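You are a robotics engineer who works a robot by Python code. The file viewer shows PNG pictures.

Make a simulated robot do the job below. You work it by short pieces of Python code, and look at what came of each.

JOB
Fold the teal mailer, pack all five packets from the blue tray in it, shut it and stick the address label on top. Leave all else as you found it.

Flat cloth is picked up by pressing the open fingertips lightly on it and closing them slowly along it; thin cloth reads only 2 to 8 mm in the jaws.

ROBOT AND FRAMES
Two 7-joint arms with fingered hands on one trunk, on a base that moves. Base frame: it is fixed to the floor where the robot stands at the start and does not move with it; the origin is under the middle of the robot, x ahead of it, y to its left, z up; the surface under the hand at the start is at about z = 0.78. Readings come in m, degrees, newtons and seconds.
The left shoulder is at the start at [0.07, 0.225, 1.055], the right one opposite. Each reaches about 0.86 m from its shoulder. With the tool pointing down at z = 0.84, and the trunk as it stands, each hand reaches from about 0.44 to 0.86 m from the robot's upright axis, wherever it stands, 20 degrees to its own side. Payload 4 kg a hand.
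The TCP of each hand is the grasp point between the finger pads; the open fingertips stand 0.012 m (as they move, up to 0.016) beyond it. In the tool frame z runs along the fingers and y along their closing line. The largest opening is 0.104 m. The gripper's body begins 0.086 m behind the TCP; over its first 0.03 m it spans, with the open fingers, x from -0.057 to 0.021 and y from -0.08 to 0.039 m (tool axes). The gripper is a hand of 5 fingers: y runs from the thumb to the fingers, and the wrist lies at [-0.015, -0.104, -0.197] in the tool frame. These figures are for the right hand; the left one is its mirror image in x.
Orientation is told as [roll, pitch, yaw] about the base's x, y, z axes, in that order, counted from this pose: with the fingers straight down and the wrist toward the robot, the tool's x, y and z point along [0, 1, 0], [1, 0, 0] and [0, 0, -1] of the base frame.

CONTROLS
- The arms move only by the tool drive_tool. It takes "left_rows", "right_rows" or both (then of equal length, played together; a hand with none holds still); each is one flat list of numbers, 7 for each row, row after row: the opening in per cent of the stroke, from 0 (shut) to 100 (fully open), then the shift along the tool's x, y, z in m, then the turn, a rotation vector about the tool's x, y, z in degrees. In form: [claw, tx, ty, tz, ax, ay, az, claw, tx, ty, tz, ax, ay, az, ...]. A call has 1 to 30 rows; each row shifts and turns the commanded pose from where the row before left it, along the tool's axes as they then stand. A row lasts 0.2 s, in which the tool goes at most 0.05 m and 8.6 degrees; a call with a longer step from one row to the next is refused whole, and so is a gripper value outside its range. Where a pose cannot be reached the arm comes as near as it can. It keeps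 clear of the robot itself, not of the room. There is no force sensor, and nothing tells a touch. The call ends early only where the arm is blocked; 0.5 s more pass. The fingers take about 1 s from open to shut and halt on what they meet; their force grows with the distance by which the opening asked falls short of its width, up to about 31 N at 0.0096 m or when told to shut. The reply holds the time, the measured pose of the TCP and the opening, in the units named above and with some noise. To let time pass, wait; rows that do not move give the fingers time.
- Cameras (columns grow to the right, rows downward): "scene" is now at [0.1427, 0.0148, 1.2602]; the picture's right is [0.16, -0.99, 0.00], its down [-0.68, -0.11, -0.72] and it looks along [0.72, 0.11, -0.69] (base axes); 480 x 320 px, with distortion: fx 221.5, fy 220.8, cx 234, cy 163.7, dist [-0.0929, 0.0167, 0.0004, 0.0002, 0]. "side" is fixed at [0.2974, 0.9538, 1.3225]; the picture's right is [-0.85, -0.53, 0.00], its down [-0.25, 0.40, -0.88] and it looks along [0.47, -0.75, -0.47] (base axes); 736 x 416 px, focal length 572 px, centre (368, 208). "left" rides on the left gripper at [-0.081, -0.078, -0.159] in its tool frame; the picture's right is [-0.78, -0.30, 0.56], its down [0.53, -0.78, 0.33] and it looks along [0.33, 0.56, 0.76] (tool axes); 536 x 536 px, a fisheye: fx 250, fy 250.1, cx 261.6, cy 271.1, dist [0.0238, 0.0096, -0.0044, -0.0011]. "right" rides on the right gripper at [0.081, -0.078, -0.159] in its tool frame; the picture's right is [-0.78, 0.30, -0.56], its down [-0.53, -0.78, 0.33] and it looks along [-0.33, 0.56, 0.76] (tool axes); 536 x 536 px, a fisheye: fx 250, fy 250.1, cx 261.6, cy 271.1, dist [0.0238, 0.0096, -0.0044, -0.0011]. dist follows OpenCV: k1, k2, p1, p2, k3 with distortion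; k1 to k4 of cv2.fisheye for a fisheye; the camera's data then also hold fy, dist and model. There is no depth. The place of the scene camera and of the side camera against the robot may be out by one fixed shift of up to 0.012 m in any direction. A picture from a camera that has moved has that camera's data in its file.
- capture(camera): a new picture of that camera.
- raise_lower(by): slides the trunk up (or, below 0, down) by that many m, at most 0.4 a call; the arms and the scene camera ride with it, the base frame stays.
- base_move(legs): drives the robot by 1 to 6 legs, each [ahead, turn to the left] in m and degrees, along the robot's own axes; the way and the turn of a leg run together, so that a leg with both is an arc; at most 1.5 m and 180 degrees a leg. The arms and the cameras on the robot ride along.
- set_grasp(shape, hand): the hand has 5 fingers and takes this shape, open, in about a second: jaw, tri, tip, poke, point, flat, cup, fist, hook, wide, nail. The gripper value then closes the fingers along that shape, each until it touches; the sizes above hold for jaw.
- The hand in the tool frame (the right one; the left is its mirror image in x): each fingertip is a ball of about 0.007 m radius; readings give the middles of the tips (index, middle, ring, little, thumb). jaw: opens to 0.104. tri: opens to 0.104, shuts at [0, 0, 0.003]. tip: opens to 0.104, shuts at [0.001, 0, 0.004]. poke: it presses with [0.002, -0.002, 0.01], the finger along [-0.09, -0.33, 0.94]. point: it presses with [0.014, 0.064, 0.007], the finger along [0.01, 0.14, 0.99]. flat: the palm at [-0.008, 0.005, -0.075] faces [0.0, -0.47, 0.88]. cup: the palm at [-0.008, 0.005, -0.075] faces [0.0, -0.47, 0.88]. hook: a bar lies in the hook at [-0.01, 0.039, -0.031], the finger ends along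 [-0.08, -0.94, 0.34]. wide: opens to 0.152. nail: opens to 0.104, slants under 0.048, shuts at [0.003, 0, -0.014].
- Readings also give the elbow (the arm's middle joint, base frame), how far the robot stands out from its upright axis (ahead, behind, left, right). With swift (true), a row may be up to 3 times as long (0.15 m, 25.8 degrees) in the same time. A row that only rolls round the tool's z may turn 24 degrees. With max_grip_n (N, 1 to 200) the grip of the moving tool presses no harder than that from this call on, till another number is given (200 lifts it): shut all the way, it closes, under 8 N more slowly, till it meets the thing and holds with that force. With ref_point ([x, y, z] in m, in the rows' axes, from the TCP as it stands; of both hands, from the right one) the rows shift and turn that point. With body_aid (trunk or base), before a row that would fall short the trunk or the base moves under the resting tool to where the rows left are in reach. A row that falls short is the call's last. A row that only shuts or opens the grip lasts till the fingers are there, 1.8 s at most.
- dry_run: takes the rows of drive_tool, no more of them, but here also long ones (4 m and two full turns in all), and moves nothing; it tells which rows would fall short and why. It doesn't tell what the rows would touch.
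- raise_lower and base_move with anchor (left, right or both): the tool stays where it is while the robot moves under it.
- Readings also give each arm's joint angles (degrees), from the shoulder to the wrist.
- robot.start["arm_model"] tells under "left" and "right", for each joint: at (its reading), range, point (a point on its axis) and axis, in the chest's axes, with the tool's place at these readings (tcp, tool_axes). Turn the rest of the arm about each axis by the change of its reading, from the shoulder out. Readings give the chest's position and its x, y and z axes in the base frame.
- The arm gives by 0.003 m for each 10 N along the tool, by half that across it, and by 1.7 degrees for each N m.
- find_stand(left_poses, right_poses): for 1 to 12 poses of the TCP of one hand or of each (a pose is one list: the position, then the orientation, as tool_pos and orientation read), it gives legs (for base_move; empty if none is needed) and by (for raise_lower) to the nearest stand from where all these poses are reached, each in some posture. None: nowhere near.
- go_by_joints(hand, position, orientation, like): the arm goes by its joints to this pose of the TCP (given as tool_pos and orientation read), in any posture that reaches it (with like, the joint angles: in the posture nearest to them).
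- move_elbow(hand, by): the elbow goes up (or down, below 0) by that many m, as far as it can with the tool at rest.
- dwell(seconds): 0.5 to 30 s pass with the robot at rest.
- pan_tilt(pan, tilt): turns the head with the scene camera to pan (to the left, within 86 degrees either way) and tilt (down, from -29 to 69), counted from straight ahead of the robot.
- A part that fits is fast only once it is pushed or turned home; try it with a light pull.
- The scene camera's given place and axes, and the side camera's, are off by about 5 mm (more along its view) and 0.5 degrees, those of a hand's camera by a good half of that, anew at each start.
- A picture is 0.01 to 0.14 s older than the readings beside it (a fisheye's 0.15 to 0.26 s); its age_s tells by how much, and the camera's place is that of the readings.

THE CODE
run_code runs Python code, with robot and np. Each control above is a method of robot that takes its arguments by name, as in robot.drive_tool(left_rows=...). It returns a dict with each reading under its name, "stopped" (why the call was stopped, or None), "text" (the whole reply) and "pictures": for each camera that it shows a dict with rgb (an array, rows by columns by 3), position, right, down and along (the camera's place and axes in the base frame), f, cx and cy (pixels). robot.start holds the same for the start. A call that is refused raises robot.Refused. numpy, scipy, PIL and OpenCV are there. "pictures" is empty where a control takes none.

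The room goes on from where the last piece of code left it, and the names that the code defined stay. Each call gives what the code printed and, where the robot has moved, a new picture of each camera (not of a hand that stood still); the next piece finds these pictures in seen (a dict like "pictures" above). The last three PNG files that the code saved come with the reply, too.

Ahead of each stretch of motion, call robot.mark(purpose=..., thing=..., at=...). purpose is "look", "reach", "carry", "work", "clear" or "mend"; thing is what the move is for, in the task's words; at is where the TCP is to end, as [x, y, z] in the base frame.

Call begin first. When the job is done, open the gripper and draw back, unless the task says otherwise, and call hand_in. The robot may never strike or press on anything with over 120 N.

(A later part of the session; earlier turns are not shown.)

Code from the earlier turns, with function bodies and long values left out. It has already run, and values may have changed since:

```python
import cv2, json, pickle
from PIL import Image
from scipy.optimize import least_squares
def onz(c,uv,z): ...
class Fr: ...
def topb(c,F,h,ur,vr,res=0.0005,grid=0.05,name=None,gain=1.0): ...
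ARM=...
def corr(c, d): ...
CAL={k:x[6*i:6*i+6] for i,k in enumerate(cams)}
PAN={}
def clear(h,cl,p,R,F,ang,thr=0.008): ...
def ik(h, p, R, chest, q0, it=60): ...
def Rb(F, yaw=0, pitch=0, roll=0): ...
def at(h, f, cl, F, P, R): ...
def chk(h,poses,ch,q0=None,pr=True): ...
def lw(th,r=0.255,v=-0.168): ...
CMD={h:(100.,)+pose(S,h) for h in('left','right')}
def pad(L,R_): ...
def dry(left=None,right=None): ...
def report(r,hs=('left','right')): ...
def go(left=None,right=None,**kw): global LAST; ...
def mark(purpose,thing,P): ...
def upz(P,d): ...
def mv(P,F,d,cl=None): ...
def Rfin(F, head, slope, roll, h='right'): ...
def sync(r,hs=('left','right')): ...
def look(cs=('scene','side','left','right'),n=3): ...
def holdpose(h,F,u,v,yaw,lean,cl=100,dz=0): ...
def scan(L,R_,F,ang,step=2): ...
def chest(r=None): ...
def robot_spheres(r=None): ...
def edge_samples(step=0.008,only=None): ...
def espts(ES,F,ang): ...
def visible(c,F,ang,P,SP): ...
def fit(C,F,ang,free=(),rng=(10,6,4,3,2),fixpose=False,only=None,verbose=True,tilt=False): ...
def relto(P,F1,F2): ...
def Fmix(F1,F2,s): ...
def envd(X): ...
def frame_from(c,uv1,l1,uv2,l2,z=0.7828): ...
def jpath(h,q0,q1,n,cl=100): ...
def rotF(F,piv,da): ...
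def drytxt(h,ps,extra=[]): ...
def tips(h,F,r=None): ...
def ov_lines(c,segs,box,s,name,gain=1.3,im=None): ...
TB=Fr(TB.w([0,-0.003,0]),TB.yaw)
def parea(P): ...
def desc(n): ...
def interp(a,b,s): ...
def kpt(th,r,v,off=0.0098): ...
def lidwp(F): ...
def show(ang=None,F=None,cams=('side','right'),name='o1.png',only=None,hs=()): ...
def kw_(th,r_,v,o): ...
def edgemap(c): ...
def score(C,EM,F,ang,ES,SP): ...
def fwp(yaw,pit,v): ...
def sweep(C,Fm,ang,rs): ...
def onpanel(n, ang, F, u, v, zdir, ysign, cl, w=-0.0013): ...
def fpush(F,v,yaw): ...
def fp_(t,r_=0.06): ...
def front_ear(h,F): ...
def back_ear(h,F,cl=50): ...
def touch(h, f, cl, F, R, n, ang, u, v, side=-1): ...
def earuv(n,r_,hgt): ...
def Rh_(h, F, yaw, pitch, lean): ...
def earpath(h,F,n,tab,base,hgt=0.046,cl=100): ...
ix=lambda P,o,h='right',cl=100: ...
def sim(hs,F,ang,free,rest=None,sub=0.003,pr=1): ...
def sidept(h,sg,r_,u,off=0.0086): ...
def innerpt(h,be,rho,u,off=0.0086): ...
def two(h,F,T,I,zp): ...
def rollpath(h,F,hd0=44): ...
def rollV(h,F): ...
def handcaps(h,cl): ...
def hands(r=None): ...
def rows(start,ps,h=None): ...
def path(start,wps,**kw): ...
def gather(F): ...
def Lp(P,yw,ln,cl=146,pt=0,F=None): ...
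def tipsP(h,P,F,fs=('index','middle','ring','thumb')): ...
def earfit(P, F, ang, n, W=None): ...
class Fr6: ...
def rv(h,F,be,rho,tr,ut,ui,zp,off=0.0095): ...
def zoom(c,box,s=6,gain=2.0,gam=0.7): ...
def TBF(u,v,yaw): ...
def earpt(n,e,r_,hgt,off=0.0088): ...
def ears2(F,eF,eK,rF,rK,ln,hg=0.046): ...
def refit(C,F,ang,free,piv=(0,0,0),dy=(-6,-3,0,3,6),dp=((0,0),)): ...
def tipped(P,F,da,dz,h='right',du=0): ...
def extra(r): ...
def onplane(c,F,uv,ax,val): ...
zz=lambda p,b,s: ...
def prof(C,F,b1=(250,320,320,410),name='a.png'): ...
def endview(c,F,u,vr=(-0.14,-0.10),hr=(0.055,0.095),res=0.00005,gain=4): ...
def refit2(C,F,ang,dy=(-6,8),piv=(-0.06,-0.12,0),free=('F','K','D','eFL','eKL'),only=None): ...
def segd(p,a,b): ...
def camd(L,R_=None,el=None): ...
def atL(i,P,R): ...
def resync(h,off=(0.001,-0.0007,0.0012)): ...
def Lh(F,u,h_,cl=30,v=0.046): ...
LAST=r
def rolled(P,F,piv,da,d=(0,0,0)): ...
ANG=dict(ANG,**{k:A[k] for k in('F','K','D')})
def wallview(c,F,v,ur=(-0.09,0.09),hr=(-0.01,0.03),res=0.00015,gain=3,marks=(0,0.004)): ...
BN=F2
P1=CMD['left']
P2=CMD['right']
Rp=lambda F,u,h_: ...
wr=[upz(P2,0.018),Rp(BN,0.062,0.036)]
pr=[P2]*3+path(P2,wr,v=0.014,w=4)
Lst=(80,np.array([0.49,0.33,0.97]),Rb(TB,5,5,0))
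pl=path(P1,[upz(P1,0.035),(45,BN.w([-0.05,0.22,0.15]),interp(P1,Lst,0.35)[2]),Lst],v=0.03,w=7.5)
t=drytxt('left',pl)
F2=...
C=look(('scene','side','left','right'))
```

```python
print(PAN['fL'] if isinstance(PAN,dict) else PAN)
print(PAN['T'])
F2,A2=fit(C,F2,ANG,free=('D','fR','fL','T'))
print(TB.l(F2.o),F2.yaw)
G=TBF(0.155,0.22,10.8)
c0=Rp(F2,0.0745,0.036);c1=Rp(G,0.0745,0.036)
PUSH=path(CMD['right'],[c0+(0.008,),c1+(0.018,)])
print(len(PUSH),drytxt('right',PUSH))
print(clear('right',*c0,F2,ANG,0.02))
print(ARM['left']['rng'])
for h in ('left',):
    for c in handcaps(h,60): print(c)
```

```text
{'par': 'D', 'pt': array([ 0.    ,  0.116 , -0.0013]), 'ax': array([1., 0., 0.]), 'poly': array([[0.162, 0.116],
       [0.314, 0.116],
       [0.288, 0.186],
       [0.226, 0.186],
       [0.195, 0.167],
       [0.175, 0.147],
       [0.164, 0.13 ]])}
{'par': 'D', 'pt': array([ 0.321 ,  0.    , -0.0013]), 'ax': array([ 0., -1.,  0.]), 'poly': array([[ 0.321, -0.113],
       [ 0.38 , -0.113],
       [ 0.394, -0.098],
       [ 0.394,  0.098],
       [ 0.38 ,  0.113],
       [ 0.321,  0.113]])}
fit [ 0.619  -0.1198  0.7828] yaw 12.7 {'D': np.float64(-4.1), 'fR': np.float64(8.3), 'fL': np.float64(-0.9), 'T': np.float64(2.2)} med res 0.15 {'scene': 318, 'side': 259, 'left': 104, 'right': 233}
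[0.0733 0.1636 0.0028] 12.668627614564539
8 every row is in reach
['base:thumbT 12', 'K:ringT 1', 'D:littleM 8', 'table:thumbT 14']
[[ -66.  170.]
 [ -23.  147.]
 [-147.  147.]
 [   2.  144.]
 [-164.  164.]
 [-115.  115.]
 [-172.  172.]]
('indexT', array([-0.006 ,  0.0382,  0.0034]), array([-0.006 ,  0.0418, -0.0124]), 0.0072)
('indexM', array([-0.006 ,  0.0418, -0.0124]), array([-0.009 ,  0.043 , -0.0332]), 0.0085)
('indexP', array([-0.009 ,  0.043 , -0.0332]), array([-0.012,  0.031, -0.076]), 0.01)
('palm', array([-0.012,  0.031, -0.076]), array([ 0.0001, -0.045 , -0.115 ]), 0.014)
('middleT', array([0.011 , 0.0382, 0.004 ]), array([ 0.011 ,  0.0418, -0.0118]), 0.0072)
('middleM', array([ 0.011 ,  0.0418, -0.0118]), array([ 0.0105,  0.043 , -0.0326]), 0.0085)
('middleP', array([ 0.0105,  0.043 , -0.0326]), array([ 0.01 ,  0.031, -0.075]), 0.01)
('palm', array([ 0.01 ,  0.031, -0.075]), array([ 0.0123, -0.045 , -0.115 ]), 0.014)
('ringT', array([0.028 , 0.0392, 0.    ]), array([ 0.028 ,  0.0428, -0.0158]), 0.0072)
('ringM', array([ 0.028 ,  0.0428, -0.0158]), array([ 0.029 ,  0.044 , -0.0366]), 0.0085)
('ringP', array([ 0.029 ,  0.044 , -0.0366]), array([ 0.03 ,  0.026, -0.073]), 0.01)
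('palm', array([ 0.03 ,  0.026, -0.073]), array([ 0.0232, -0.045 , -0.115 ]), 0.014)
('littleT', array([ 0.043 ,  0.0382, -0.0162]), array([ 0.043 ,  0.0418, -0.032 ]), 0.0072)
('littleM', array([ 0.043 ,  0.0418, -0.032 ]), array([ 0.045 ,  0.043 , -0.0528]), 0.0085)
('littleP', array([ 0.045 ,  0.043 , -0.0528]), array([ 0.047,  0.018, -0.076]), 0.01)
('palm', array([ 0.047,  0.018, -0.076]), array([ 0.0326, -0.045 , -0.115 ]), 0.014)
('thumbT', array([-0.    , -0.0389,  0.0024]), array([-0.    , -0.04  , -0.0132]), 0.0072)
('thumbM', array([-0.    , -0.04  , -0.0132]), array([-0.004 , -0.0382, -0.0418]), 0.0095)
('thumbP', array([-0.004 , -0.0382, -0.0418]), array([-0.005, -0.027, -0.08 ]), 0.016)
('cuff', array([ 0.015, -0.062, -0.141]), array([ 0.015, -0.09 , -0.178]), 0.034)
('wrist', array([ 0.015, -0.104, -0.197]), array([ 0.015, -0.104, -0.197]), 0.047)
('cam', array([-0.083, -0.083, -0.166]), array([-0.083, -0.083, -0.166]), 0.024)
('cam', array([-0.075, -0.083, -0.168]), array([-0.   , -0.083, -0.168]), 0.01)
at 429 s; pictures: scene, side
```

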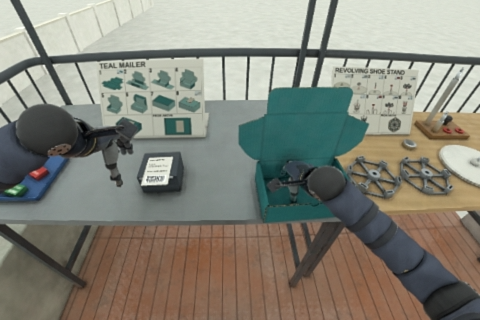

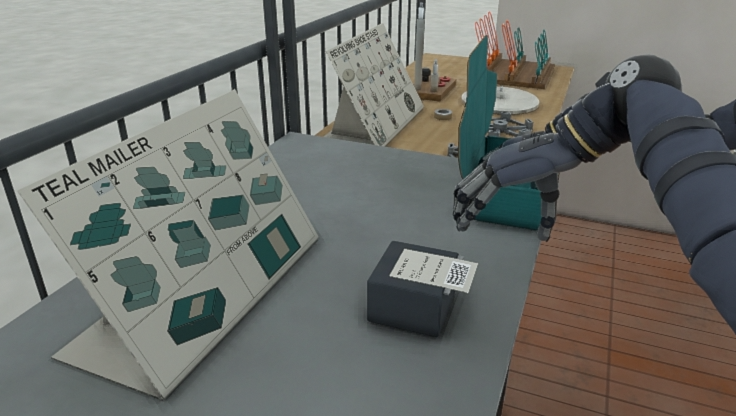

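```python
def standF(u,v,hd,dz=0.059): 
    p=TB.w([u,v,0]);return Fr([p[0],p[1],1.0555+dz],TB.yaw+hd)
qL=np.array(LAST['left_joint angles'])
def Pt(u,v,z,yaw,pitch=0,roll=0,cl=70): return (cl,TB.w([u,v,z]),Rb(TB,yaw,pitch,roll))
def margin(h,q): r=ARM[h]['rng'];return np.minimum(q-r[:,0],r[:,1]-q).min()
for st in [(-0.26,0.53,0),(-0.26,0.55,-10),(-0.28,0.58,-10),(-0.26,0.55,-20),(-0.24,0.49,0)]:
    ch=standF(*st);print('stand',st,'shoulder',np.round(TB.l(ch.w(ARM['left']['pt'][1])),3))
    for nm,P in [('purple',Pt(0.42,1.13,0.015,20)),('purple-20',Pt(0.42,1.13,0.015,-20)),('green',Pt(0.11,1.10,0.015,0)),('box-45',Pt(0.155,0.16,0.02,-45)),('box-90',Pt(0.155,0.16,0.02,-80)),('box0',Pt(0.155,0.16,0.02,0)),('boxhi',Pt(0.155,0.16,0.14,-80))]:
        q,ep,er,el=ik('left',P[1],P[2],ch,qL);print('   ',nm,np.round(q),'err %.0f %.0f'%(ep,er),'elbow chest',np.round(ch.l(el),2),'z %.2f'%el[2])
```

```text
stand (-0.26, 0.53, 0) shoulder [-0.19   0.755  0.335]
    purple [ 63.  43. -37.  29.  54. -51.  -4.] err 0 0 elbow chest [ 0.3   0.44 -0.1 ] z 1.02
    purple-20 [ 72.  40. -36.   7.  81. -56. -68.] err 14 7 elbow chest [ 0.32  0.43 -0.06] z 1.05
    green [ 56. 107. -88. 104. 100. -21. -10.] err 0 0 elbow chest [0.01 0.55 0.04] z 1.16
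    box-45 [ 64. -21. -90.  70.  34. -54.  55.] err 24 11 elbow chest [ 0.34  0.09 -0.13] z 0.98
    box-90 [ 68. -21. -90.  62.  64. -42.   6.] err 20 9 elbow chest [ 0.35  0.09 -0.11] z 1.00
    box0 [ 61. -21. -90.  75.  23. -72.  96.] err 45 23 elbow chest [ 0.33  0.09 -0.14] z 0.97
    boxhi [ 88. -21. -90.  66.  81. -45.  11.] err 18 8 elbow chest [ 0.37  0.09 -0.01] z 1.10
stand (-0.26, 0.55, -10) shoulder [-0.152  0.759  0.335]
    purple [ 43.  63. -32.  50.  60. -52.   9.] err 0 0 elbow chest [ 0.19  0.51 -0.11] z 1.01
    purple-20 [ 68.  52. -37.   7.  88. -63. -69.] err 3 1 elbow chest [ 0.27  0.48 -0.06] z 1.05
    green [ 27. 120. -85. 108.  42.   7.  59.] err 0 0 elbow chest [0.   0.52 0.13] z 1.25
    box-45 [ 70. -21. -90.  63.  39. -62.  58.] err 8 4 elbow chest [ 0.35  0.09 -0.1 ] z 1.01
    box-90 [ 73. -21. -90.  54.  69. -48.   7.] err 1 1 elbow chest [ 0.36  0.09 -0.09] z 1.03
    box0 [ 67. -21. -90.  68.  30. -79. 100.] err 30 16 elbow chest [ 0.35  0.09 -0.12] z 1.00
    boxhi [ 84. -21. -81.  58.  74. -60.   9.] err 0 0 elbow chest [ 0.37  0.09 -0.03] z 1.09
stand (-0.28, 0.58, -10) shoulder [-0.172  0.789  0.335]
    purple [ 47.  60. -34.  50.  56. -53.  13.] err 0 0 elbow chest [ 0.21  0.5  -0.11] z 1.01
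    purple-20 [ 70.  49. -36.   7.  84. -62. -66.] err 1 1 elbow chest [ 0.29  0.47 -0.06] z 1.05
    green [ 29. 118. -82. 112.  46.  -0.  55.] err 0 0 elbow chest [0.   0.52 0.12] z 1.24
    box-45 [ 69. -21. -90.  59.  39. -53.  57.] err 20 9 elbow chest [ 0.35  0.09 -0.11] z 1.01
    box-90 [ 72. -21. -90.  51.  69. -41.   5.] err 15 7 elbow chest [ 0.36  0.09 -0.09] z 1.02
    box0 [ 68. -21. -90.  64.  30. -71.  99.] err 42 21 elbow chest [ 0.35  0.09 -0.11] z 1.00
    boxhi [ 89. -21. -90.  54.  84. -47.   7.] err 12 6 elbow chest [ 0.37  0.09 -0.01] z 1.11
stand (-0.26, 0.55, -20) shoulder [-0.117  0.737  0.335]
    purple [ 20.  83. -33.  56.  83. -39.  14.] err 0 0 elbow chest [ 0.1   0.55 -0.04] z 1.07
    purple-20 [ 48.  66. -17.  17.  88. -66. -67.] err 0 0 elbow chest [ 0.19  0.52 -0.08] z 1.04
    green [  42.  128. -106.  106.   41.   13.   57.] err 0 0 elbow chest [-0.06  0.5   0.14] z 1.25
    box-45 [ 62. -13. -77.  70.  28. -75.  55.] err 0 0 elbow chest [ 0.35  0.13 -0.15] z 0.97
    box-90 [ 62.  -9. -72.  67.  50. -61.  10.] err 0 0 elbow chest [ 0.36  0.16 -0.15] z 0.97
    box0 [ 71. -21. -90.  61.  35. -90. 102.] err 10 5 elbow chest [ 0.35  0.09 -0.1 ] z 1.02
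    boxhi [ 70. -11. -62.  71.  52. -75.  11.] err 0 0 elbow chest [ 0.37  0.15 -0.1 ] z 1.01
stand (-0.24, 0.49, 0) shoulder [-0.17   0.715  0.335]
    purple [ 66.  44. -34.  19.  57. -49. -15.] err 0 0 elbow chest [ 0.3   0.44 -0.08] z 1.03
    purple-20 [ 71.  44. -39.   7.  86. -56. -71.] err 18 9 elbow chest [ 0.31  0.44 -0.06] z 1.05
    green [ -0. 115. -58.  97.  30.  15.  74.] err 0 0 elbow chest [0.08 0.53 0.12] z 1.24
    box-45 [ 65. -21. -90.  74.  35. -65.  56.] err 8 4 elbow chest [ 0.34  0.09 -0.13] z 0.99
    box-90 [ 70. -21. -90.  65.  65. -51.   8.] err 2 1 elbow chest [ 0.35  0.09 -0.1 ] z 1.01
    box0 [ 61. -21. -90.  79.  24. -82.  97.] err 31 17 elbow chest [ 0.33  0.09 -0.15] z 0.97
    boxhi [ 90. -21. -90.  69.  83. -53.  12.] err 1 0 elbow chest [0.37 0.09 0.  ] z 1.12
at 429 s; pictures: none, as the robot has not moved
```

```python
G=TBF(0.158,0.222,11.5)
c0=Rp(F2,0.0745,0.036);c1=Rp(G,0.0745,0.036)
PUSH=path(CMD['right'],[c0+(0.008,),c1+(0.018,)])
chn=chest()
park=(80,np.r_[chn.w([0.25,-0.42,0])[:2],0.98],Rb(chn,-12,8,0))
o1=Rp(G,0.060,0.042);o2=Rp(G,0.045,0.10);o3=(85,)+Rp(G,-0.03,0.165)[1:]
OUT=path(c1,[o1+(0.015,),o2+(0.03,),o3+(0.04,),park+(0.045,)])
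print(len(PUSH),len(OUT),drytxt('right',PUSH+OUT))
scan(None,OUT,G,A2,2)
chk('right',(PUSH+OUT)[::3]+[park],chn,LAST['right_joint angles'])
```

```text
8 22 right hand would fall short: row 22, 23, 24, 25, 26, 27, 28, 29, 30 (row 22: joint 4 at its end (1 is at the shoulder); short by 0.006 m and 0.0 degrees; the last pose is in reach with the trunk moved by -0.1 m; with body_aid the robot looks for a place from w
0  [] cam-cam 231
2  [] cam-cam 207
4  [] cam-cam 177
6  [] cam-cam 154
8  [] cam-cam 161
10  [] cam-cam 187
12  [] cam-cam 229
14  [] cam-cam 283
16  [] cam-cam 347
18  [] cam-cam 418
20  [] cam-cam 497
21  [] cam-cam 539
   [ 43.  26. -51. 103.  20. -73.  42.] err 0 mm 0 deg elbow [ 0.31 -0.36  0.9 ]
   [ 46.  22. -51.  96.  19. -72.  41.] err 0 mm 0 deg elbow [ 0.33 -0.34  0.91]
   [ 52.  15. -55.  84.  19. -68.  42.] err 0 mm 0 deg elbow [ 0.36 -0.29  0.92]
   [ 53.  13. -55.  84.  19. -71.  43.] err 0 mm 0 deg elbow [ 0.36 -0.28  0.93]
   [ 57.  15. -52.  95.  23. -83.  43.] err 0 mm 0 deg elbow [ 0.37 -0.29  0.95]
   [ 57.  19. -50. 113.  26. -97.  48.] err 0 mm 0 deg elbow [ 0.37 -0.32  0.95]
   [  55.   26.  -48.  129.   30. -107.   54.] err 0 mm 0 deg elbow [ 0.35 -0.36  0.95]
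   [  65.   43.  -53.  142.   48. -107.   69.] err 6 mm 3 deg elbow [ 0.33 -0.44  1.02]
   [107.  73. -88. 142.  80. -84.  68.] err 28 mm 16 deg elbow [ 0.21 -0.54  1.15]
   [116. 114. -90. 142.  94. -79.  32.] err 31 mm 17 deg elbow [-0.01 -0.53  1.06]
   [102. 139. -79. 142.  97. -67.  14.] err 16 mm 9 deg elbow [-0.13 -0.46  1.07]
at 429 s; pictures: scene, side
```

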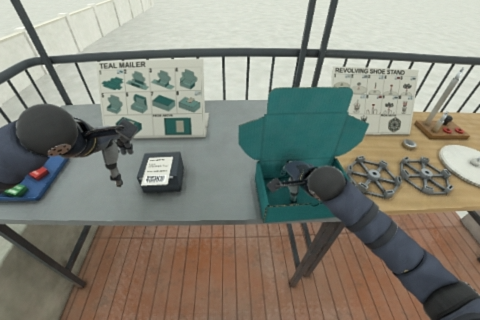

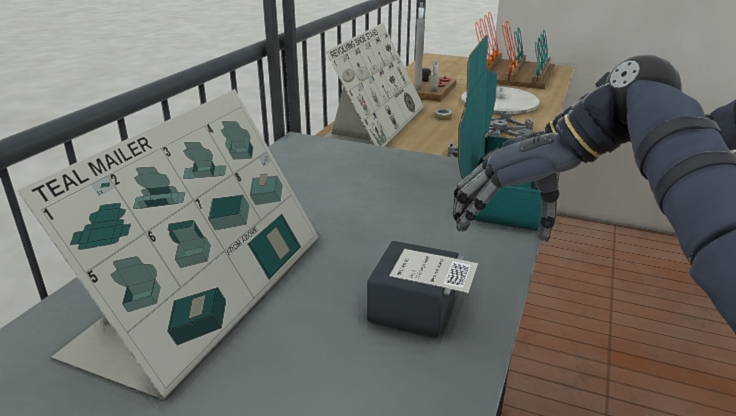

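```python
for st in [(-0.245,0.45,-14),(-0.25,0.47,-15)]:
    ch=standF(*st);print('stand',st,'shoulder',np.round(TB.l(ch.w(ARM['left']['pt'][1])),3))
    for nm,P in [('purple',Pt(0.42,1.13,0.015,20)),('purple-20',Pt(0.42,1.13,0.015,-20)),('purple60',Pt(0.42,1.13,0.015,60)),('green',Pt(0.11,1.10,0.015,0)),('box-45',Pt(0.155,0.16,0.02,-45)),('box-90',Pt(0.155,0.16,0.02,-80)),('box0',Pt(0.155,0.16,0.02,0)),('boxhi',Pt(0.155,0.16,0.14,-80))]:
        q,ep,er,el=ik('left',P[1],P[2],ch,qL);print('   ',nm,np.round(q),'err %.0f %.0f'%(ep,er),'elbow chest',np.round(ch.l(el),2),'z %.2f'%el[2])
park=(80,np.r_[chn.w([0.33,-0.50,0])[:2],0.93],Rb(chn,-10,22,0))
o4=(80,np.r_[chn.w([0.49,-0.28,0])[:2],0.95],Rb(chn,0,20,0))
OUT=path(c1,[o1+(0.015,),o2+(0.03,),o3+(0.04,),o4+(0.047,),park+(0.047,)])
print(len(PUSH),len(OUT),drytxt('right',PUSH+OUT))
chk('right',(PUSH+OUT)[::3]+[park],chn,LAST['right_joint angles']);scan(None,OUT,G,A2,3)
```

```text
stand (-0.245, 0.45, -14) shoulder [-0.123  0.651  0.335]
    purple [ 63.  61. -38.   7.  79. -47. -31.] err 2 1 elbow chest [ 0.23  0.51 -0.06] z 1.05
    purple-20 [ 61.  63. -38.   7. 100. -57. -77.] err 22 11 elbow chest [ 0.22  0.51 -0.06] z 1.05
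    purple60 [ 55.  61. -39.  26.  42. -54.  42.] err 0 0 elbow chest [ 0.22  0.51 -0.08] z 1.03
    green [ 104.  131. -112.   86.  105.  -47.  -40.] err 0 0 elbow chest [-0.13  0.49 -0.06] z 1.06
    box-45 [ 60.  -3. -81.  92.  29. -80.  58.] err 0 0 elbow chest [ 0.36  0.19 -0.16] z 0.95
    box-90 [ 55.   0. -71.  88.  46. -68.  11.] err 0 0 elbow chest [ 0.34  0.21 -0.18] z 0.93
    box0 [  56.  -17.  -79.   79.   16. -107.   93.] err 0 0 elbow chest [ 0.33  0.11 -0.17] z 0.95
    boxhi [ 67.  -2. -64.  92.  55. -79.  16.] err 0 0 elbow chest [ 0.38  0.2  -0.12] z 0.99
stand (-0.25, 0.47, -15) shoulder [-0.124  0.669  0.335]
    purple [ 48.  64. -22.  24.  68. -50. -19.] err 0 0 elbow chest [ 0.19  0.52 -0.09] z 1.03
    purple-20 [ 61.  63. -37.   7.  98. -58. -76.] err 18 9 elbow chest [ 0.22  0.51 -0.06] z 1.05
    purple60 [ 49.  64. -37.  35.  42. -58.  48.] err 0 0 elbow chest [ 0.2   0.52 -0.09] z 1.03
    green [ 30. 120. -99.  90.  36.  25.  66.] err 0 0 elbow chest [-0.01  0.52  0.13] z 1.24
    box-45 [ 56.  -6. -76.  87.  25. -81.  53.] err 0 0 elbow chest [ 0.34  0.17 -0.18] z 0.94
    box-90 [ 56.  -2. -70.  84.  46. -67.  11.] err 0 0 elbow chest [ 0.35  0.2  -0.18] z 0.94
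    box0 [  57.  -19.  -78.   73.   15. -105.   92.] err 0 0 elbow chest [ 0.33  0.1  -0.16] z 0.95
    boxhi [ 67.  -4. -64.  88.  55. -79.  14.] err 0 0 elbow chest [ 0.38  0.19 -0.12] z 1.00
8 20 every row is in reach
   [ 43.  26. -51. 103.  20. -73.  42.] err 0 mm 0 deg elbow [ 0.31 -0.36  0.9 ]
   [ 46.  22. -51.  96.  19. -72.  41.] err 0 mm 0 deg elbow [ 0.33 -0.34  0.91]
   [ 52.  15. -55.  84.  19. -68.  42.] err 0 mm 0 deg elbow [ 0.36 -0.29  0.92]
   [ 53.  13. -55.  85.  19. -72.  43.] err 0 mm 0 deg elbow [ 0.36 -0.28  0.93]
   [ 57.  16. -52.  99.  23. -87.  44.] err 0 mm 0 deg elbow [ 0.37 -0.3   0.95]
   [ 56.  24. -50. 117.  27. -96.  49.] err 0 mm 0 deg elbow [ 0.36 -0.35  0.95]
   [ 40.  42. -32. 133.  27. -92.  46.] err 0 mm 0 deg elbow [ 0.27 -0.44  0.93]
   [  8.  53.   4. 140.  35. -82.  37.] err 0 mm 0 deg elbow [ 0.15 -0.49  0.92]
   [-15.  39.  41. 142.  46. -80.  14.] err 0 mm 0 deg elbow [ 0.05 -0.44  0.87]
   [-24.  28.  67. 136.  63. -79.  -7.] err 0 mm 0 deg elbow [-0.01 -0.4   0.85]
   [-24.  28.  67. 136.  63. -79.  -7.] err 0 mm 0 deg elbow [-0.01 -0.4   0.85]
0  [] cam-cam 230
3  [] cam-cam 186
6  [] cam-cam 157
9  [] cam-cam 249
12  [] cam-cam 372
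15  [] cam-cam 468
18  [] cam-cam 568
19  [] cam-cam 602
at 429 s; pictures: scene, side
```

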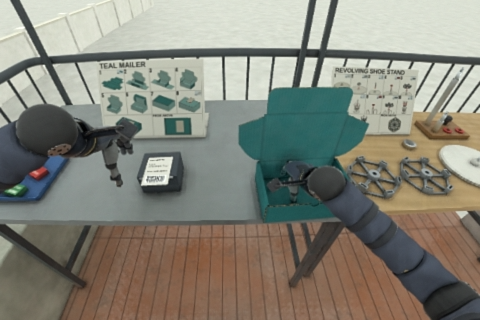

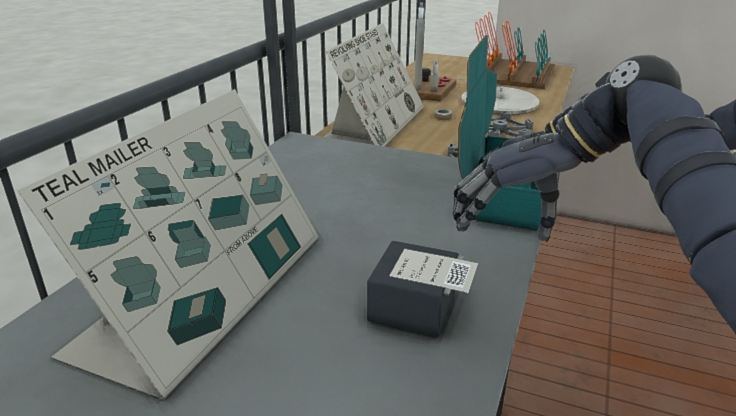

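```python
park=(80,np.r_[chn.w([0.37,-0.52,0])[:2],0.92],Rb(chn,-18,25,0))
o4=(80,np.r_[chn.w([0.52,-0.29,0])[:2],0.95],Rb(chn,-3,20,0))
OUT=path(c1,[o1+(0.015,),o2+(0.03,),o3+(0.04,),o4+(0.047,),park+(0.047,)])
print(drytxt('right',PUSH+OUT))
mark('work','teal mailer: push it well onto the table',c1)
r=go(right=PUSH)
if not r['stopped']:
    mark('clear','teal mailer',park);r=go(right=OUT)
C=look()
G2,A2=refit2(C,G,A2,dy=(-8,8),piv=(0.08,0.028,0),free=('D','fR','fL','T'))
print(TB.l(G2.o),G2.yaw)
show(A2,G2,('scene','side'))
```

```text
every row is in reach
t 430.8 rows 8
left pos [0.4917 0.3281 0.9702] err mm [ 1.7 -1.9  0.2] rot 0.4 w 0.0832 q [ 47.  73. -32. 133.  54. -92.  62.] elb [0.1883, 0.5363, 1.0521]
right pos [ 0.7039 -0.0044  0.812 ] err mm [ 0.8  0.1 -1.2] rot 0.1 w 0.0934 q [ 53.  10. -54.  78.  17. -67.  40.] elb [0.3636, -0.267, 0.9279]
t 435.7 rows 21
left pos [0.4921 0.3286 0.9697] err mm [ 2.1 -1.4 -0.3] rot 0.5 w 0.0832 q [ 48.  73. -33. 133.  54. -92.  63.] elb [0.1882, 0.5406, 1.0568]
right pos [ 0.3979 -0.5207  0.9197] err mm [ 0.9 -0.4 -0.3] rot 0.1 w 0.0838 q [-41.  39.  58. 133.  49. -57.  16.] elb [-0.0536, -0.447, 0.9213]
[(47, -8.0, -0.004), (43, -8.0, 0.0), (42, -7.25, -0.004)]
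fit [ 0.6827 -0.0403  0.7828] yaw -0.2 {'D': np.float64(-7.0), 'fR': np.float64(3.0), 'fL': np.float64(16.9), 'T': np.float64(10.3)} med res 0.23 {'scene': 211, 'side': 253, 'left': 95, 'right': 6}
[0.1506 0.2299 0.0028] -0.17084442533808009
at 436 s; pictures: scene, right, side, o1.png
```

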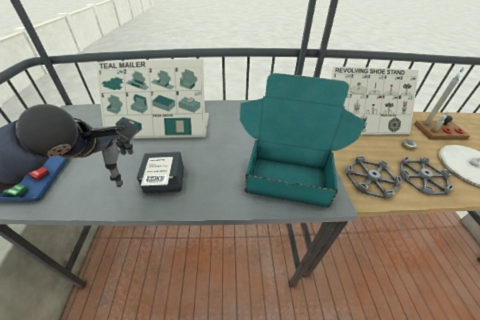

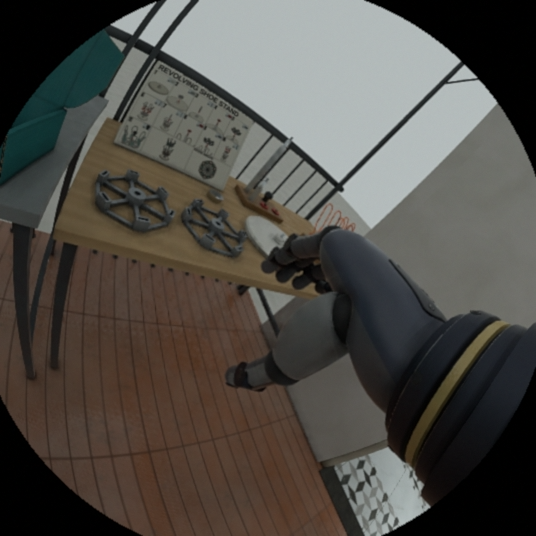

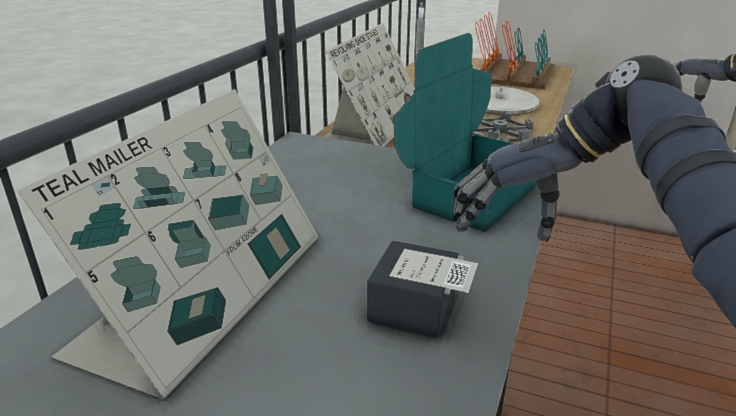

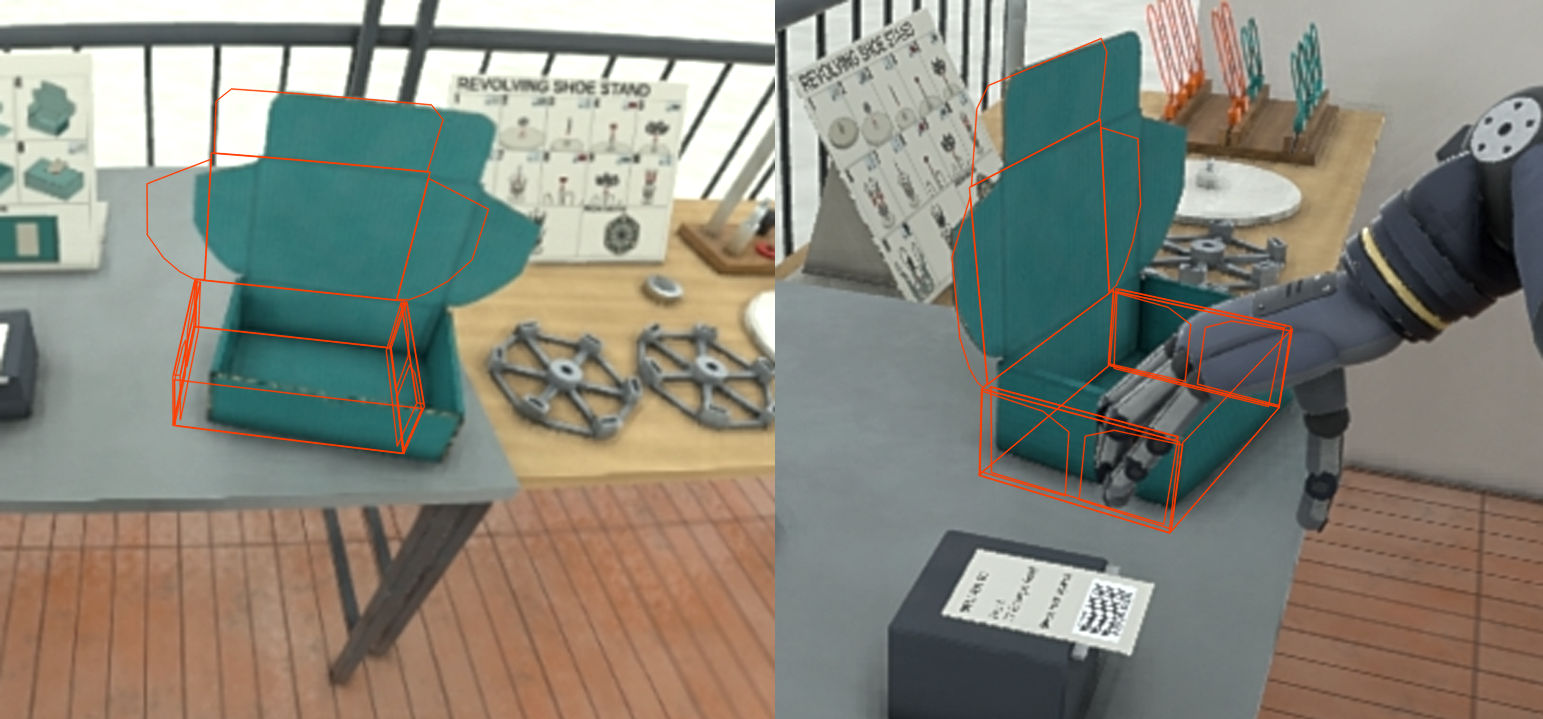

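```python
A2=dict(ANG)
G0=Fr(G2.w([0.003,-0.055,0]),-0.5)
G2,A2=fit(C,G0,A2,free=('D','fR','fL','T'))
G2,A2=fit(C,G2,A2,free=('D','fR','fL','T'))
print(TB.l(G2.o),G2.yaw)
show(A2,G2,('scene','side'))
```

```text
fit [ 0.6852 -0.086   0.7828] yaw -4.0 {'D': np.float64(-4.3), 'fR': np.float64(8.1), 'fL': np.float64(-0.9), 'T': np.float64(5.4)} med res 0.19 {'scene': 460, 'side': 404, 'left': 201, 'right': 137}
fit [ 0.6855 -0.0842  0.7828] yaw -4.5 {'D': np.float64(-4.3), 'fR': np.float64(7.2), 'fL': np.float64(1.0), 'T': np.float64(6.0)} med res 0.20 {'scene': 459, 'side': 402, 'left': 205, 'right': 134}
[0.1452 0.1862 0.0028] -4.526640793690704
at 436 s; pictures: o1.png
```

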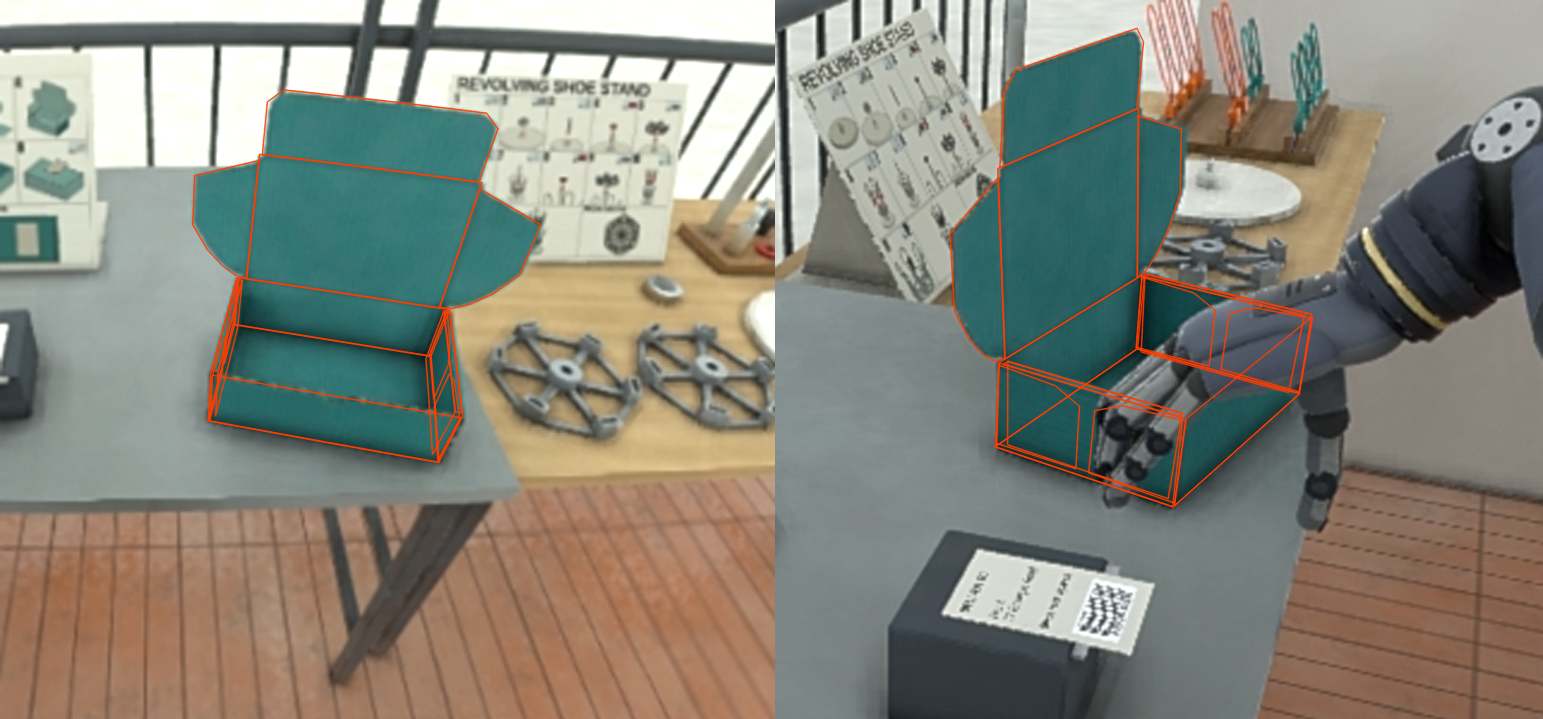

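```python
BX=G2;AX=A2
robot.mark(purpose='look',thing='packets in the blue tray',at=[float(x) for x in CMD['left'][1]])
r=robot.pan_tilt(pan=36,tilt=58);LAST=r
C0=C
C=look(('scene',),4)
Image.fromarray(zoom(C['scene'],(0,0,480,320),2.6,1.1,0.9)).save('a1.png')
print(C['scene']['position'],C['scene']['along'],r['text'])
print(CAL)
```

```text
[0.1443 0.049  1.3015] [ 0.4255  0.3058 -0.8517] time: 437.0
left_tool_pos: [0.4917, 0.3286, 0.9699]
left_orientation: [-0.2, -4.6, 15.8]
left_width: 0.0832
left_shape: jaw
left_fingertips: [[-0.006, 0.0477, 0.0042], [0.011, 0.0481, 0.004], [0.0276, 0.0492, 0.0], [0.0418, 0.0495, -0.0149], [-0.0001, -0.0492, 0.0036]]
left_joint angles: [47.6, 73.1, -33.0, 133.0, 53.7, -91.9, 62.8]
left_elbow: [0.1905, 0.5389, 1.0565]
right_tool_pos: [0.3975, -0.5205, 0.9198]
right_orientation: [-0.1, -24.9, -18.0]
right_width: 0.0838
right_shape: jaw
right_fingertips: [[0.0068, 0.0482, 0.0036], [-0.0106, 0.0486, 0.0035], [-0.0278, 0.0496, 0.0004], [-0.0417, 0.0488, -0.0148], [0.0, -0.0505, 0.0028]]
right_joint angles: [-40.8, 39.4, 58.4, 133.2, 48.8, -56.8, 16.2]
right_elbow: [-0.0536, -0.447, 0.9213]
trunk travel left (down, up): [-0.609, 0.331]
robot x, y, heading: [0.0281, -0.0007, 0.2]
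stands out: [0.532, 0.27, 0.614, 0.582]
chest position: [0.0266, -0.0004, 1.1146]
chest axes: [[1.0, 0.0003, -0.0001], [-0.0003, 1.0, 0.0], [0.0001, 0.0, 1.0]]
head pan, tilt: [35.9, 58.0]
{'scene': array([ 0.0004, -0.0075,  0.001 , -0.0065,  0.0021,  0.0002]), 'side': array([-0.0042, -0.0103, -0.0029, -0.0017, -0.0051, -0.0034]), 'left': array([ 0.0004, -0.0008, -0.0015,  0.0007,  0.0031, -0.0012]), 'right': array([ 0.0001, -0.0005, -0.0001, -0.0003,  0.0008,  0.0003])}
at 437 s; pictures: scene, side, a1.png
```

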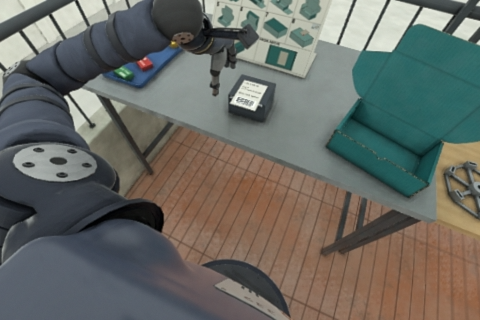

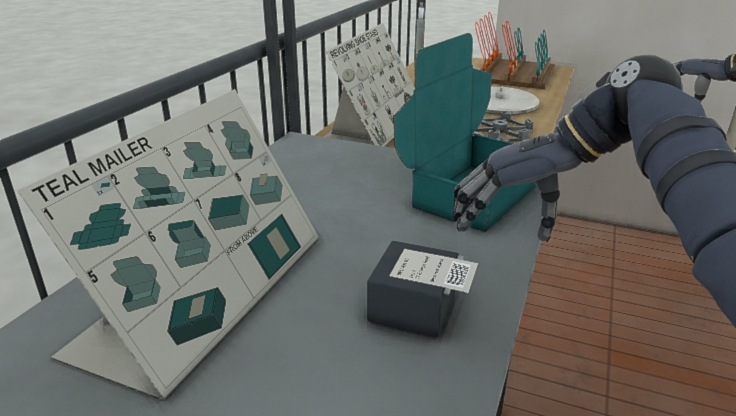

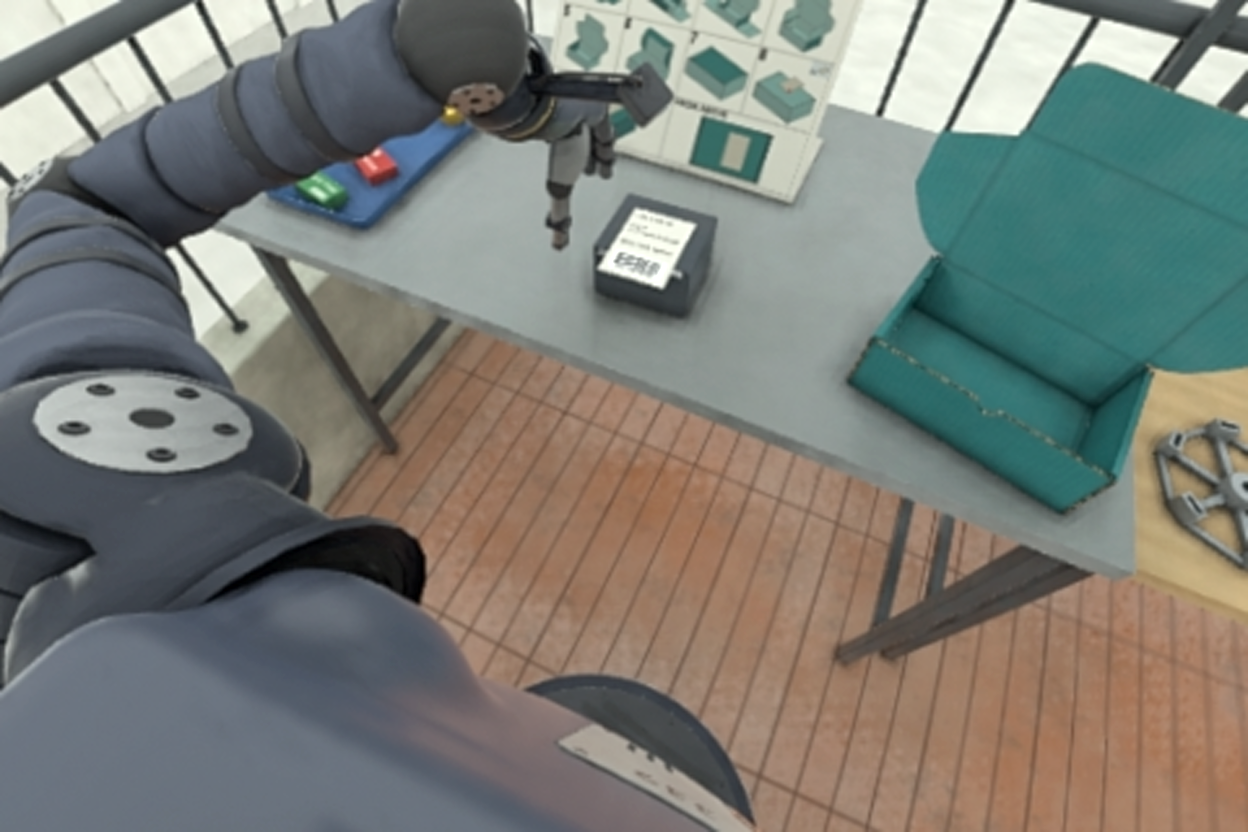

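```python
c=C['scene'];SC1=c
for uv in [(226,279),(270,307),(185,260),(230,260),(270,278)]:
    print(uv,np.round(onz(c,[uv],0.78)[0]-[0.028,0,0],3),np.round(onz(c,[uv],0.3)[0]-[0.028,0,0],3))
# tray from older pictures?
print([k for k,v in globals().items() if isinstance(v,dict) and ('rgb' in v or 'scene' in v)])
print(robot.start['pictures'].keys())
def legsim(st,legs,n=8):
    x,y,h=st;out=[(x,y,h)]
    for d,a in legs:
        for i in range(n):
            hm=np.radians(h+a/n/2);x+=d/n*np.cos(hm);y+=d/n*np.sin(hm);h+=a/n;out.append((x,y,h))
    return out
def stTB(r=None):
    x,y,h=(r or LAST)['robot x, y, heading'];p=TB.l([x,y,0.78]);return (p[0],p[1],h-TB.yaw)
print(stTB())
s0=robot.start['pictures']['scene'];s0=corr(s0,CAL['scene'])
topb(s0,TB,0.02,(0.0,0.55),(0.9,1.25),0.0006,0.05,'a1.png',1.1)
```

```text
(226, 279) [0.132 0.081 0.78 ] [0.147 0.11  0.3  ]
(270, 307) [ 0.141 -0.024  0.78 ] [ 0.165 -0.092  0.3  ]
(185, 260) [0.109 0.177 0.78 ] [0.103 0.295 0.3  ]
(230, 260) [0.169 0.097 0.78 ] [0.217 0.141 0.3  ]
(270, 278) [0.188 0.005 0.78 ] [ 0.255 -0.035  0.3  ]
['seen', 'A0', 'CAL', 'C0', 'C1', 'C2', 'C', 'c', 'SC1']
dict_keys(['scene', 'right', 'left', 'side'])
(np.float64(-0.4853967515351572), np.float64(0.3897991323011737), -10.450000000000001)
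at 437 s; pictures: a1.png
```

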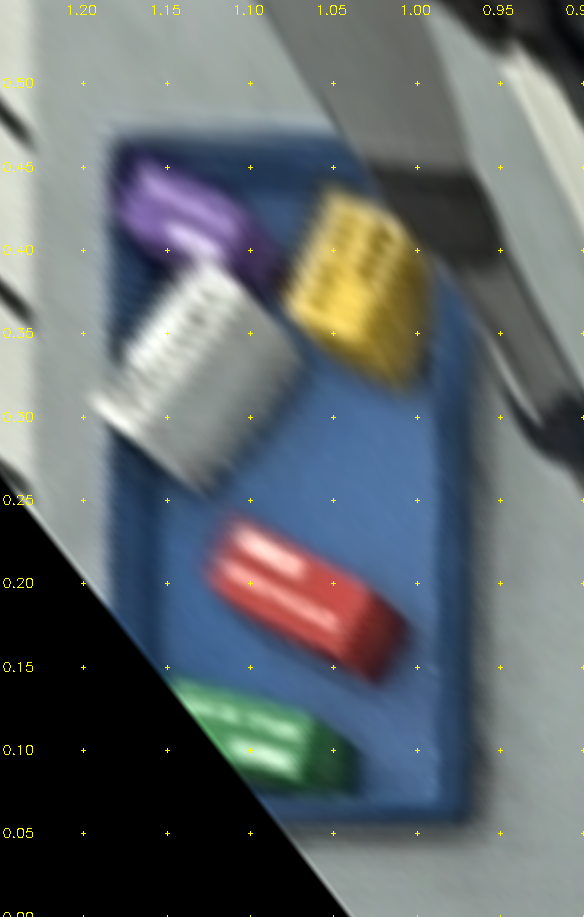

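```python
qb=np.array([56,-2,-70,84,46,-67,11.])
def Pb(F,u,v,h,yaw,pitch=0,roll=0,cl=60): return (cl,F.w([u,v,h]),Rb(F,yaw,pitch,roll))
for st in [(-0.245,0.46,-15),(-0.245,0.49,-20)]:
    ch=standF(*st);print('stand',st,'shoulder',np.round(TB.l(ch.w(ARM['left']['pt'][1])),3))
    for nm,P,q0 in [('purple55',Pt(0.42,1.13,0.018,55),qL),('purple-35 r25',Pt(0.42,1.13,0.018,-35,0,25),qL),('green',Pt(0.11,1.09,0.018,-10),qL),('green r15',Pt(0.11,1.09,0.018,-10,0,15),qL),('red',Pt(0.19,1.06,0.018,-33),qL),('white',Pt(0.31,1.11,0.04,55),qL),('yellow',Pt(0.37,1.03,0.02,65),qL),
                 ('b-90 R',Pb(BX,0,-0.065,0.015,-90),qb),('b-90 L',Pb(BX,0,0.065,0.015,-90),qb),('b-90 Rhi',Pb(BX,0,-0.065,0.14,-90),qb),('b0 R',Pb(BX,0.02,-0.055,0.015,0),qb),('b0 L',Pb(BX,0.02,0.055,0.015,0),qb),('b0 Rhi',Pb(BX,0.0,-0.055,0.14,0),qb)]:
        q,ep,er,el=ik('left',P[1],P[2],ch,q0);print('   ',nm,np.round(q),'err %.0f %.0f'%(ep,er),'elbow chest',np.round(ch.l(el),2),'z %.2f'%el[2])
```

```text
stand (-0.245, 0.46, -15) shoulder [-0.119  0.659  0.335]
    purple55 [ 48.  66. -35.  35.  46. -55.  40.] err 0 0 elbow chest [ 0.19  0.52 -0.09] z 1.03
    purple-35 r25 [  58.   64.  -34.    7.  101.  -56. -105.] err 0 0 elbow chest [ 0.21  0.52 -0.07] z 1.05
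    green [ 110.  134. -110.   86.  104.  -57.  -49.] err 0 0 elbow chest [-0.13  0.48 -0.08] z 1.03
    green r15 [  43.  124. -103.   99.   35.   12.   45.] err 0 0 elbow chest [-0.05  0.51  0.12] z 1.24
    red [ 12. 110. -76.  73.  16.  47.  67.] err 0 0 elbow chest [0.06 0.54 0.09] z 1.21
    white [ 34.  98. -62.  77.  65. -46.  71.] err 0 0 elbow chest [0.06 0.55 0.03] z 1.14
    yellow [ 29.  80. -39.  76.  46. -70.  83.] err 0 0 elbow chest [ 0.12  0.55 -0.05] z 1.06
    b-90 R [ 57.  -8. -69.  73.  63. -67. -21.] err 0 0 elbow chest [ 0.35  0.16 -0.17] z 0.94
    b-90 L [ 54.  13. -66.  94.  68. -70. -22.] err 0 0 elbow chest [ 0.34  0.28 -0.19] z 0.93
    b-90 Rhi [ 68. -10. -61.  77.  68. -79. -14.] err 0 0 elbow chest [ 0.37  0.15 -0.11] z 1.00
    b0 R [ 51. -20. -73.  75.   8. -98.  75.] err 0 0 elbow chest [ 0.31  0.1  -0.19] z 0.93
    b0 L [  48.   -1.  -71.   98.   10. -103.   73.] err 0 0 elbow chest [ 0.32  0.2  -0.22] z 0.90
    b0 Rhi [  78.  -19.  -79.   82.   39. -105.   89.] err 0 0 elbow chest [ 0.37  0.1  -0.06] z 1.06
stand (-0.245, 0.49, -20) shoulder [-0.102  0.677  0.335]
    purple55 [ 29.  78. -35.  49.  56. -54.  53.] err 0 0 elbow chest [ 0.12  0.55 -0.06] z 1.05
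    purple-35 r25 [ 12.  79. -19.  38. 122. -45. -90.] err 0 0 elbow chest [ 0.1   0.55 -0.06] z 1.05
    green [  37.  124. -109.   92.   33.   32.   60.] err 0 0 elbow chest [-0.04  0.51  0.13] z 1.25
    green r15 [  51.  131. -111.  104.   34.   10.   43.] err 0 0 elbow chest [-0.09  0.49  0.12] z 1.24
    red [  97.  123. -113.   81.  126.  -55.  -71.] err 0 0 elbow chest [-0.09  0.51 -0.03] z 1.09
    white [ 46. 105. -78.  84.  63. -44.  78.] err 0 0 elbow chest [0.03 0.55 0.05] z 1.16
    yellow [ 29.  91. -51.  83.  53. -65.  94.] err 0 0 elbow chest [ 0.09  0.56 -0.  ] z 1.11
    b-90 R [ 58.  -7. -67.  71.  62. -66. -19.] err 0 0 elbow chest [ 0.35  0.17 -0.17] z 0.95
    b-90 L [ 54.  15. -65.  94.  67. -69. -19.] err 0 0 elbow chest [ 0.34  0.29 -0.18] z 0.93
    b-90 Rhi [ 68.  -9. -60.  75.  67. -78. -13.] err 0 0 elbow chest [ 0.37  0.16 -0.11] z 1.01
    b0 R [ 63. -17. -83.  71.  24. -94.  87.] err 0 0 elbow chest [ 0.35  0.11 -0.14] z 0.98
    b0 L [  53.    1.  -74.   96.   15. -103.   80.] err 0 0 elbow chest [ 0.34  0.21 -0.19] z 0.92
    b0 Rhi [  79.  -18.  -78.   79.   38. -105.   90.] err 0 0 elbow chest [ 0.37  0.1  -0.06] z 1.06
at 437 s; pictures: none, as the robot has not moved
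```

```python
st=stTB();tg=(-0.25,0.485,-15)
def mk(x): return [[0.03,x[0]],[x[1],0],[0.11,x[2]]]
s=least_squares(lambda x:(np.array(legsim(st,mk(x))[-1])-tg)*[1000,1000,1],[40,0.12,-45]);LEGS=[[float(a),float(b)] for a,b in mk(s.x)];print(LEGS,s.fun)
ch0=chest()
for x,y,h in legsim(st,LEGS,4):
    ch=standF(x,y,h);L_=relto(CMD['left'],ch0,ch);R_=relto(CMD['right'],ch0,ch)
    print('%.3f %.3f %.0f'%(x,y,h),np.round(TB.l(L_[1]),2),np.round(TB.l(R_[1]),2),clear('left',*L_,BX,AX,0.07),clear('right',*R_,BX,AX,0.07))
```

```text
[[0.03, 45.24087339796011], [0.12393194543186138, 0.0], [0.11, -49.79087339796011]] [-0.  0. -0.]
-0.485 0.390 -10 [0.03 0.63 0.19] [-0.22 -0.19  0.14] [] []
-0.478 0.389 1 [-0.02  0.73  0.19] [-0.1  -0.13  0.14] [] []
-0.470 0.390 12 [-0.09  0.81  0.19] [ 0.   -0.04  0.14] [] []
-0.463 0.392 23 [-0.17  0.88  0.19] [0.08 0.06 0.14] [] ['F:thumbT 40', 'eFR:thumbT 40', 'sR:thumbT 35', 'tR:thumbT 35', 'iR:thumbT 39', 'D:middleT 65', 'fR:ringT 54']
-0.457 0.396 35 [-0.26  0.93  0.19] [0.14 0.18 0.14] [] ['F:thumbT 53', 'D:ringT 30', 'T:littleP 54']
-0.431 0.414 35 [-0.24  0.95  0.19] [0.17 0.2  0.14] [] ['F:thumbT 70', 'D:ringT 10', 'T:littleP 36', 'fL:indexT 70']
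-0.406 0.431 35 [-0.21  0.97  0.19] [0.19 0.22 0.14] [] ['K:middleT 69', 'D:littleT -8', 'T:littleP 23', 'fL:indexT 40']
-0.380 0.449 35 [-0.19  0.98  0.19] [0.22 0.23 0.14] [] ['K:thumbT 64', 'D:littleP -11', 'T:littleP 16', 'fL:indexT 14']
-0.355 0.467 35 [-0.16  1.    0.19] [0.25 0.25 0.14] [] ['K:thumbT 48', 'eKL:thumbT 65', 'sL:thumbT 64', 'tL:thumbT 58', 'iL:thumbT 58', 'D:middleP -11', 'T:palm 8', 'fL:indexP -5']
-0.331 0.480 22 [-0.03  0.96  0.19] [0.21 0.14 0.14] [] ['K:thumbT 56', 'D:indexP -11', 'T:littleP 15', 'fR:palm 29']
-0.304 0.487 10 [0.1  0.89 0.19] [0.15 0.04 0.14] [] ['eFR:thumbT 48', 'eKR:thumbT 48', 'sR:thumbT 33', 'tR:thumbT 33', 'iR:thumbT 37', 'D:indexT 6', 'T:indexP 45', 'fR:ringM -8']
-0.277 0.489 -3 [0.2  0.8  0.19] [ 0.07 -0.05  0.14] [] ['fR:indexT 67']
-0.250 0.485 -15 [0.28 0.68 0.19] [-0.03 -0.11  0.14] ['card:ringM 31'] []
at 437 s; pictures: none, as the robot has not moved
```

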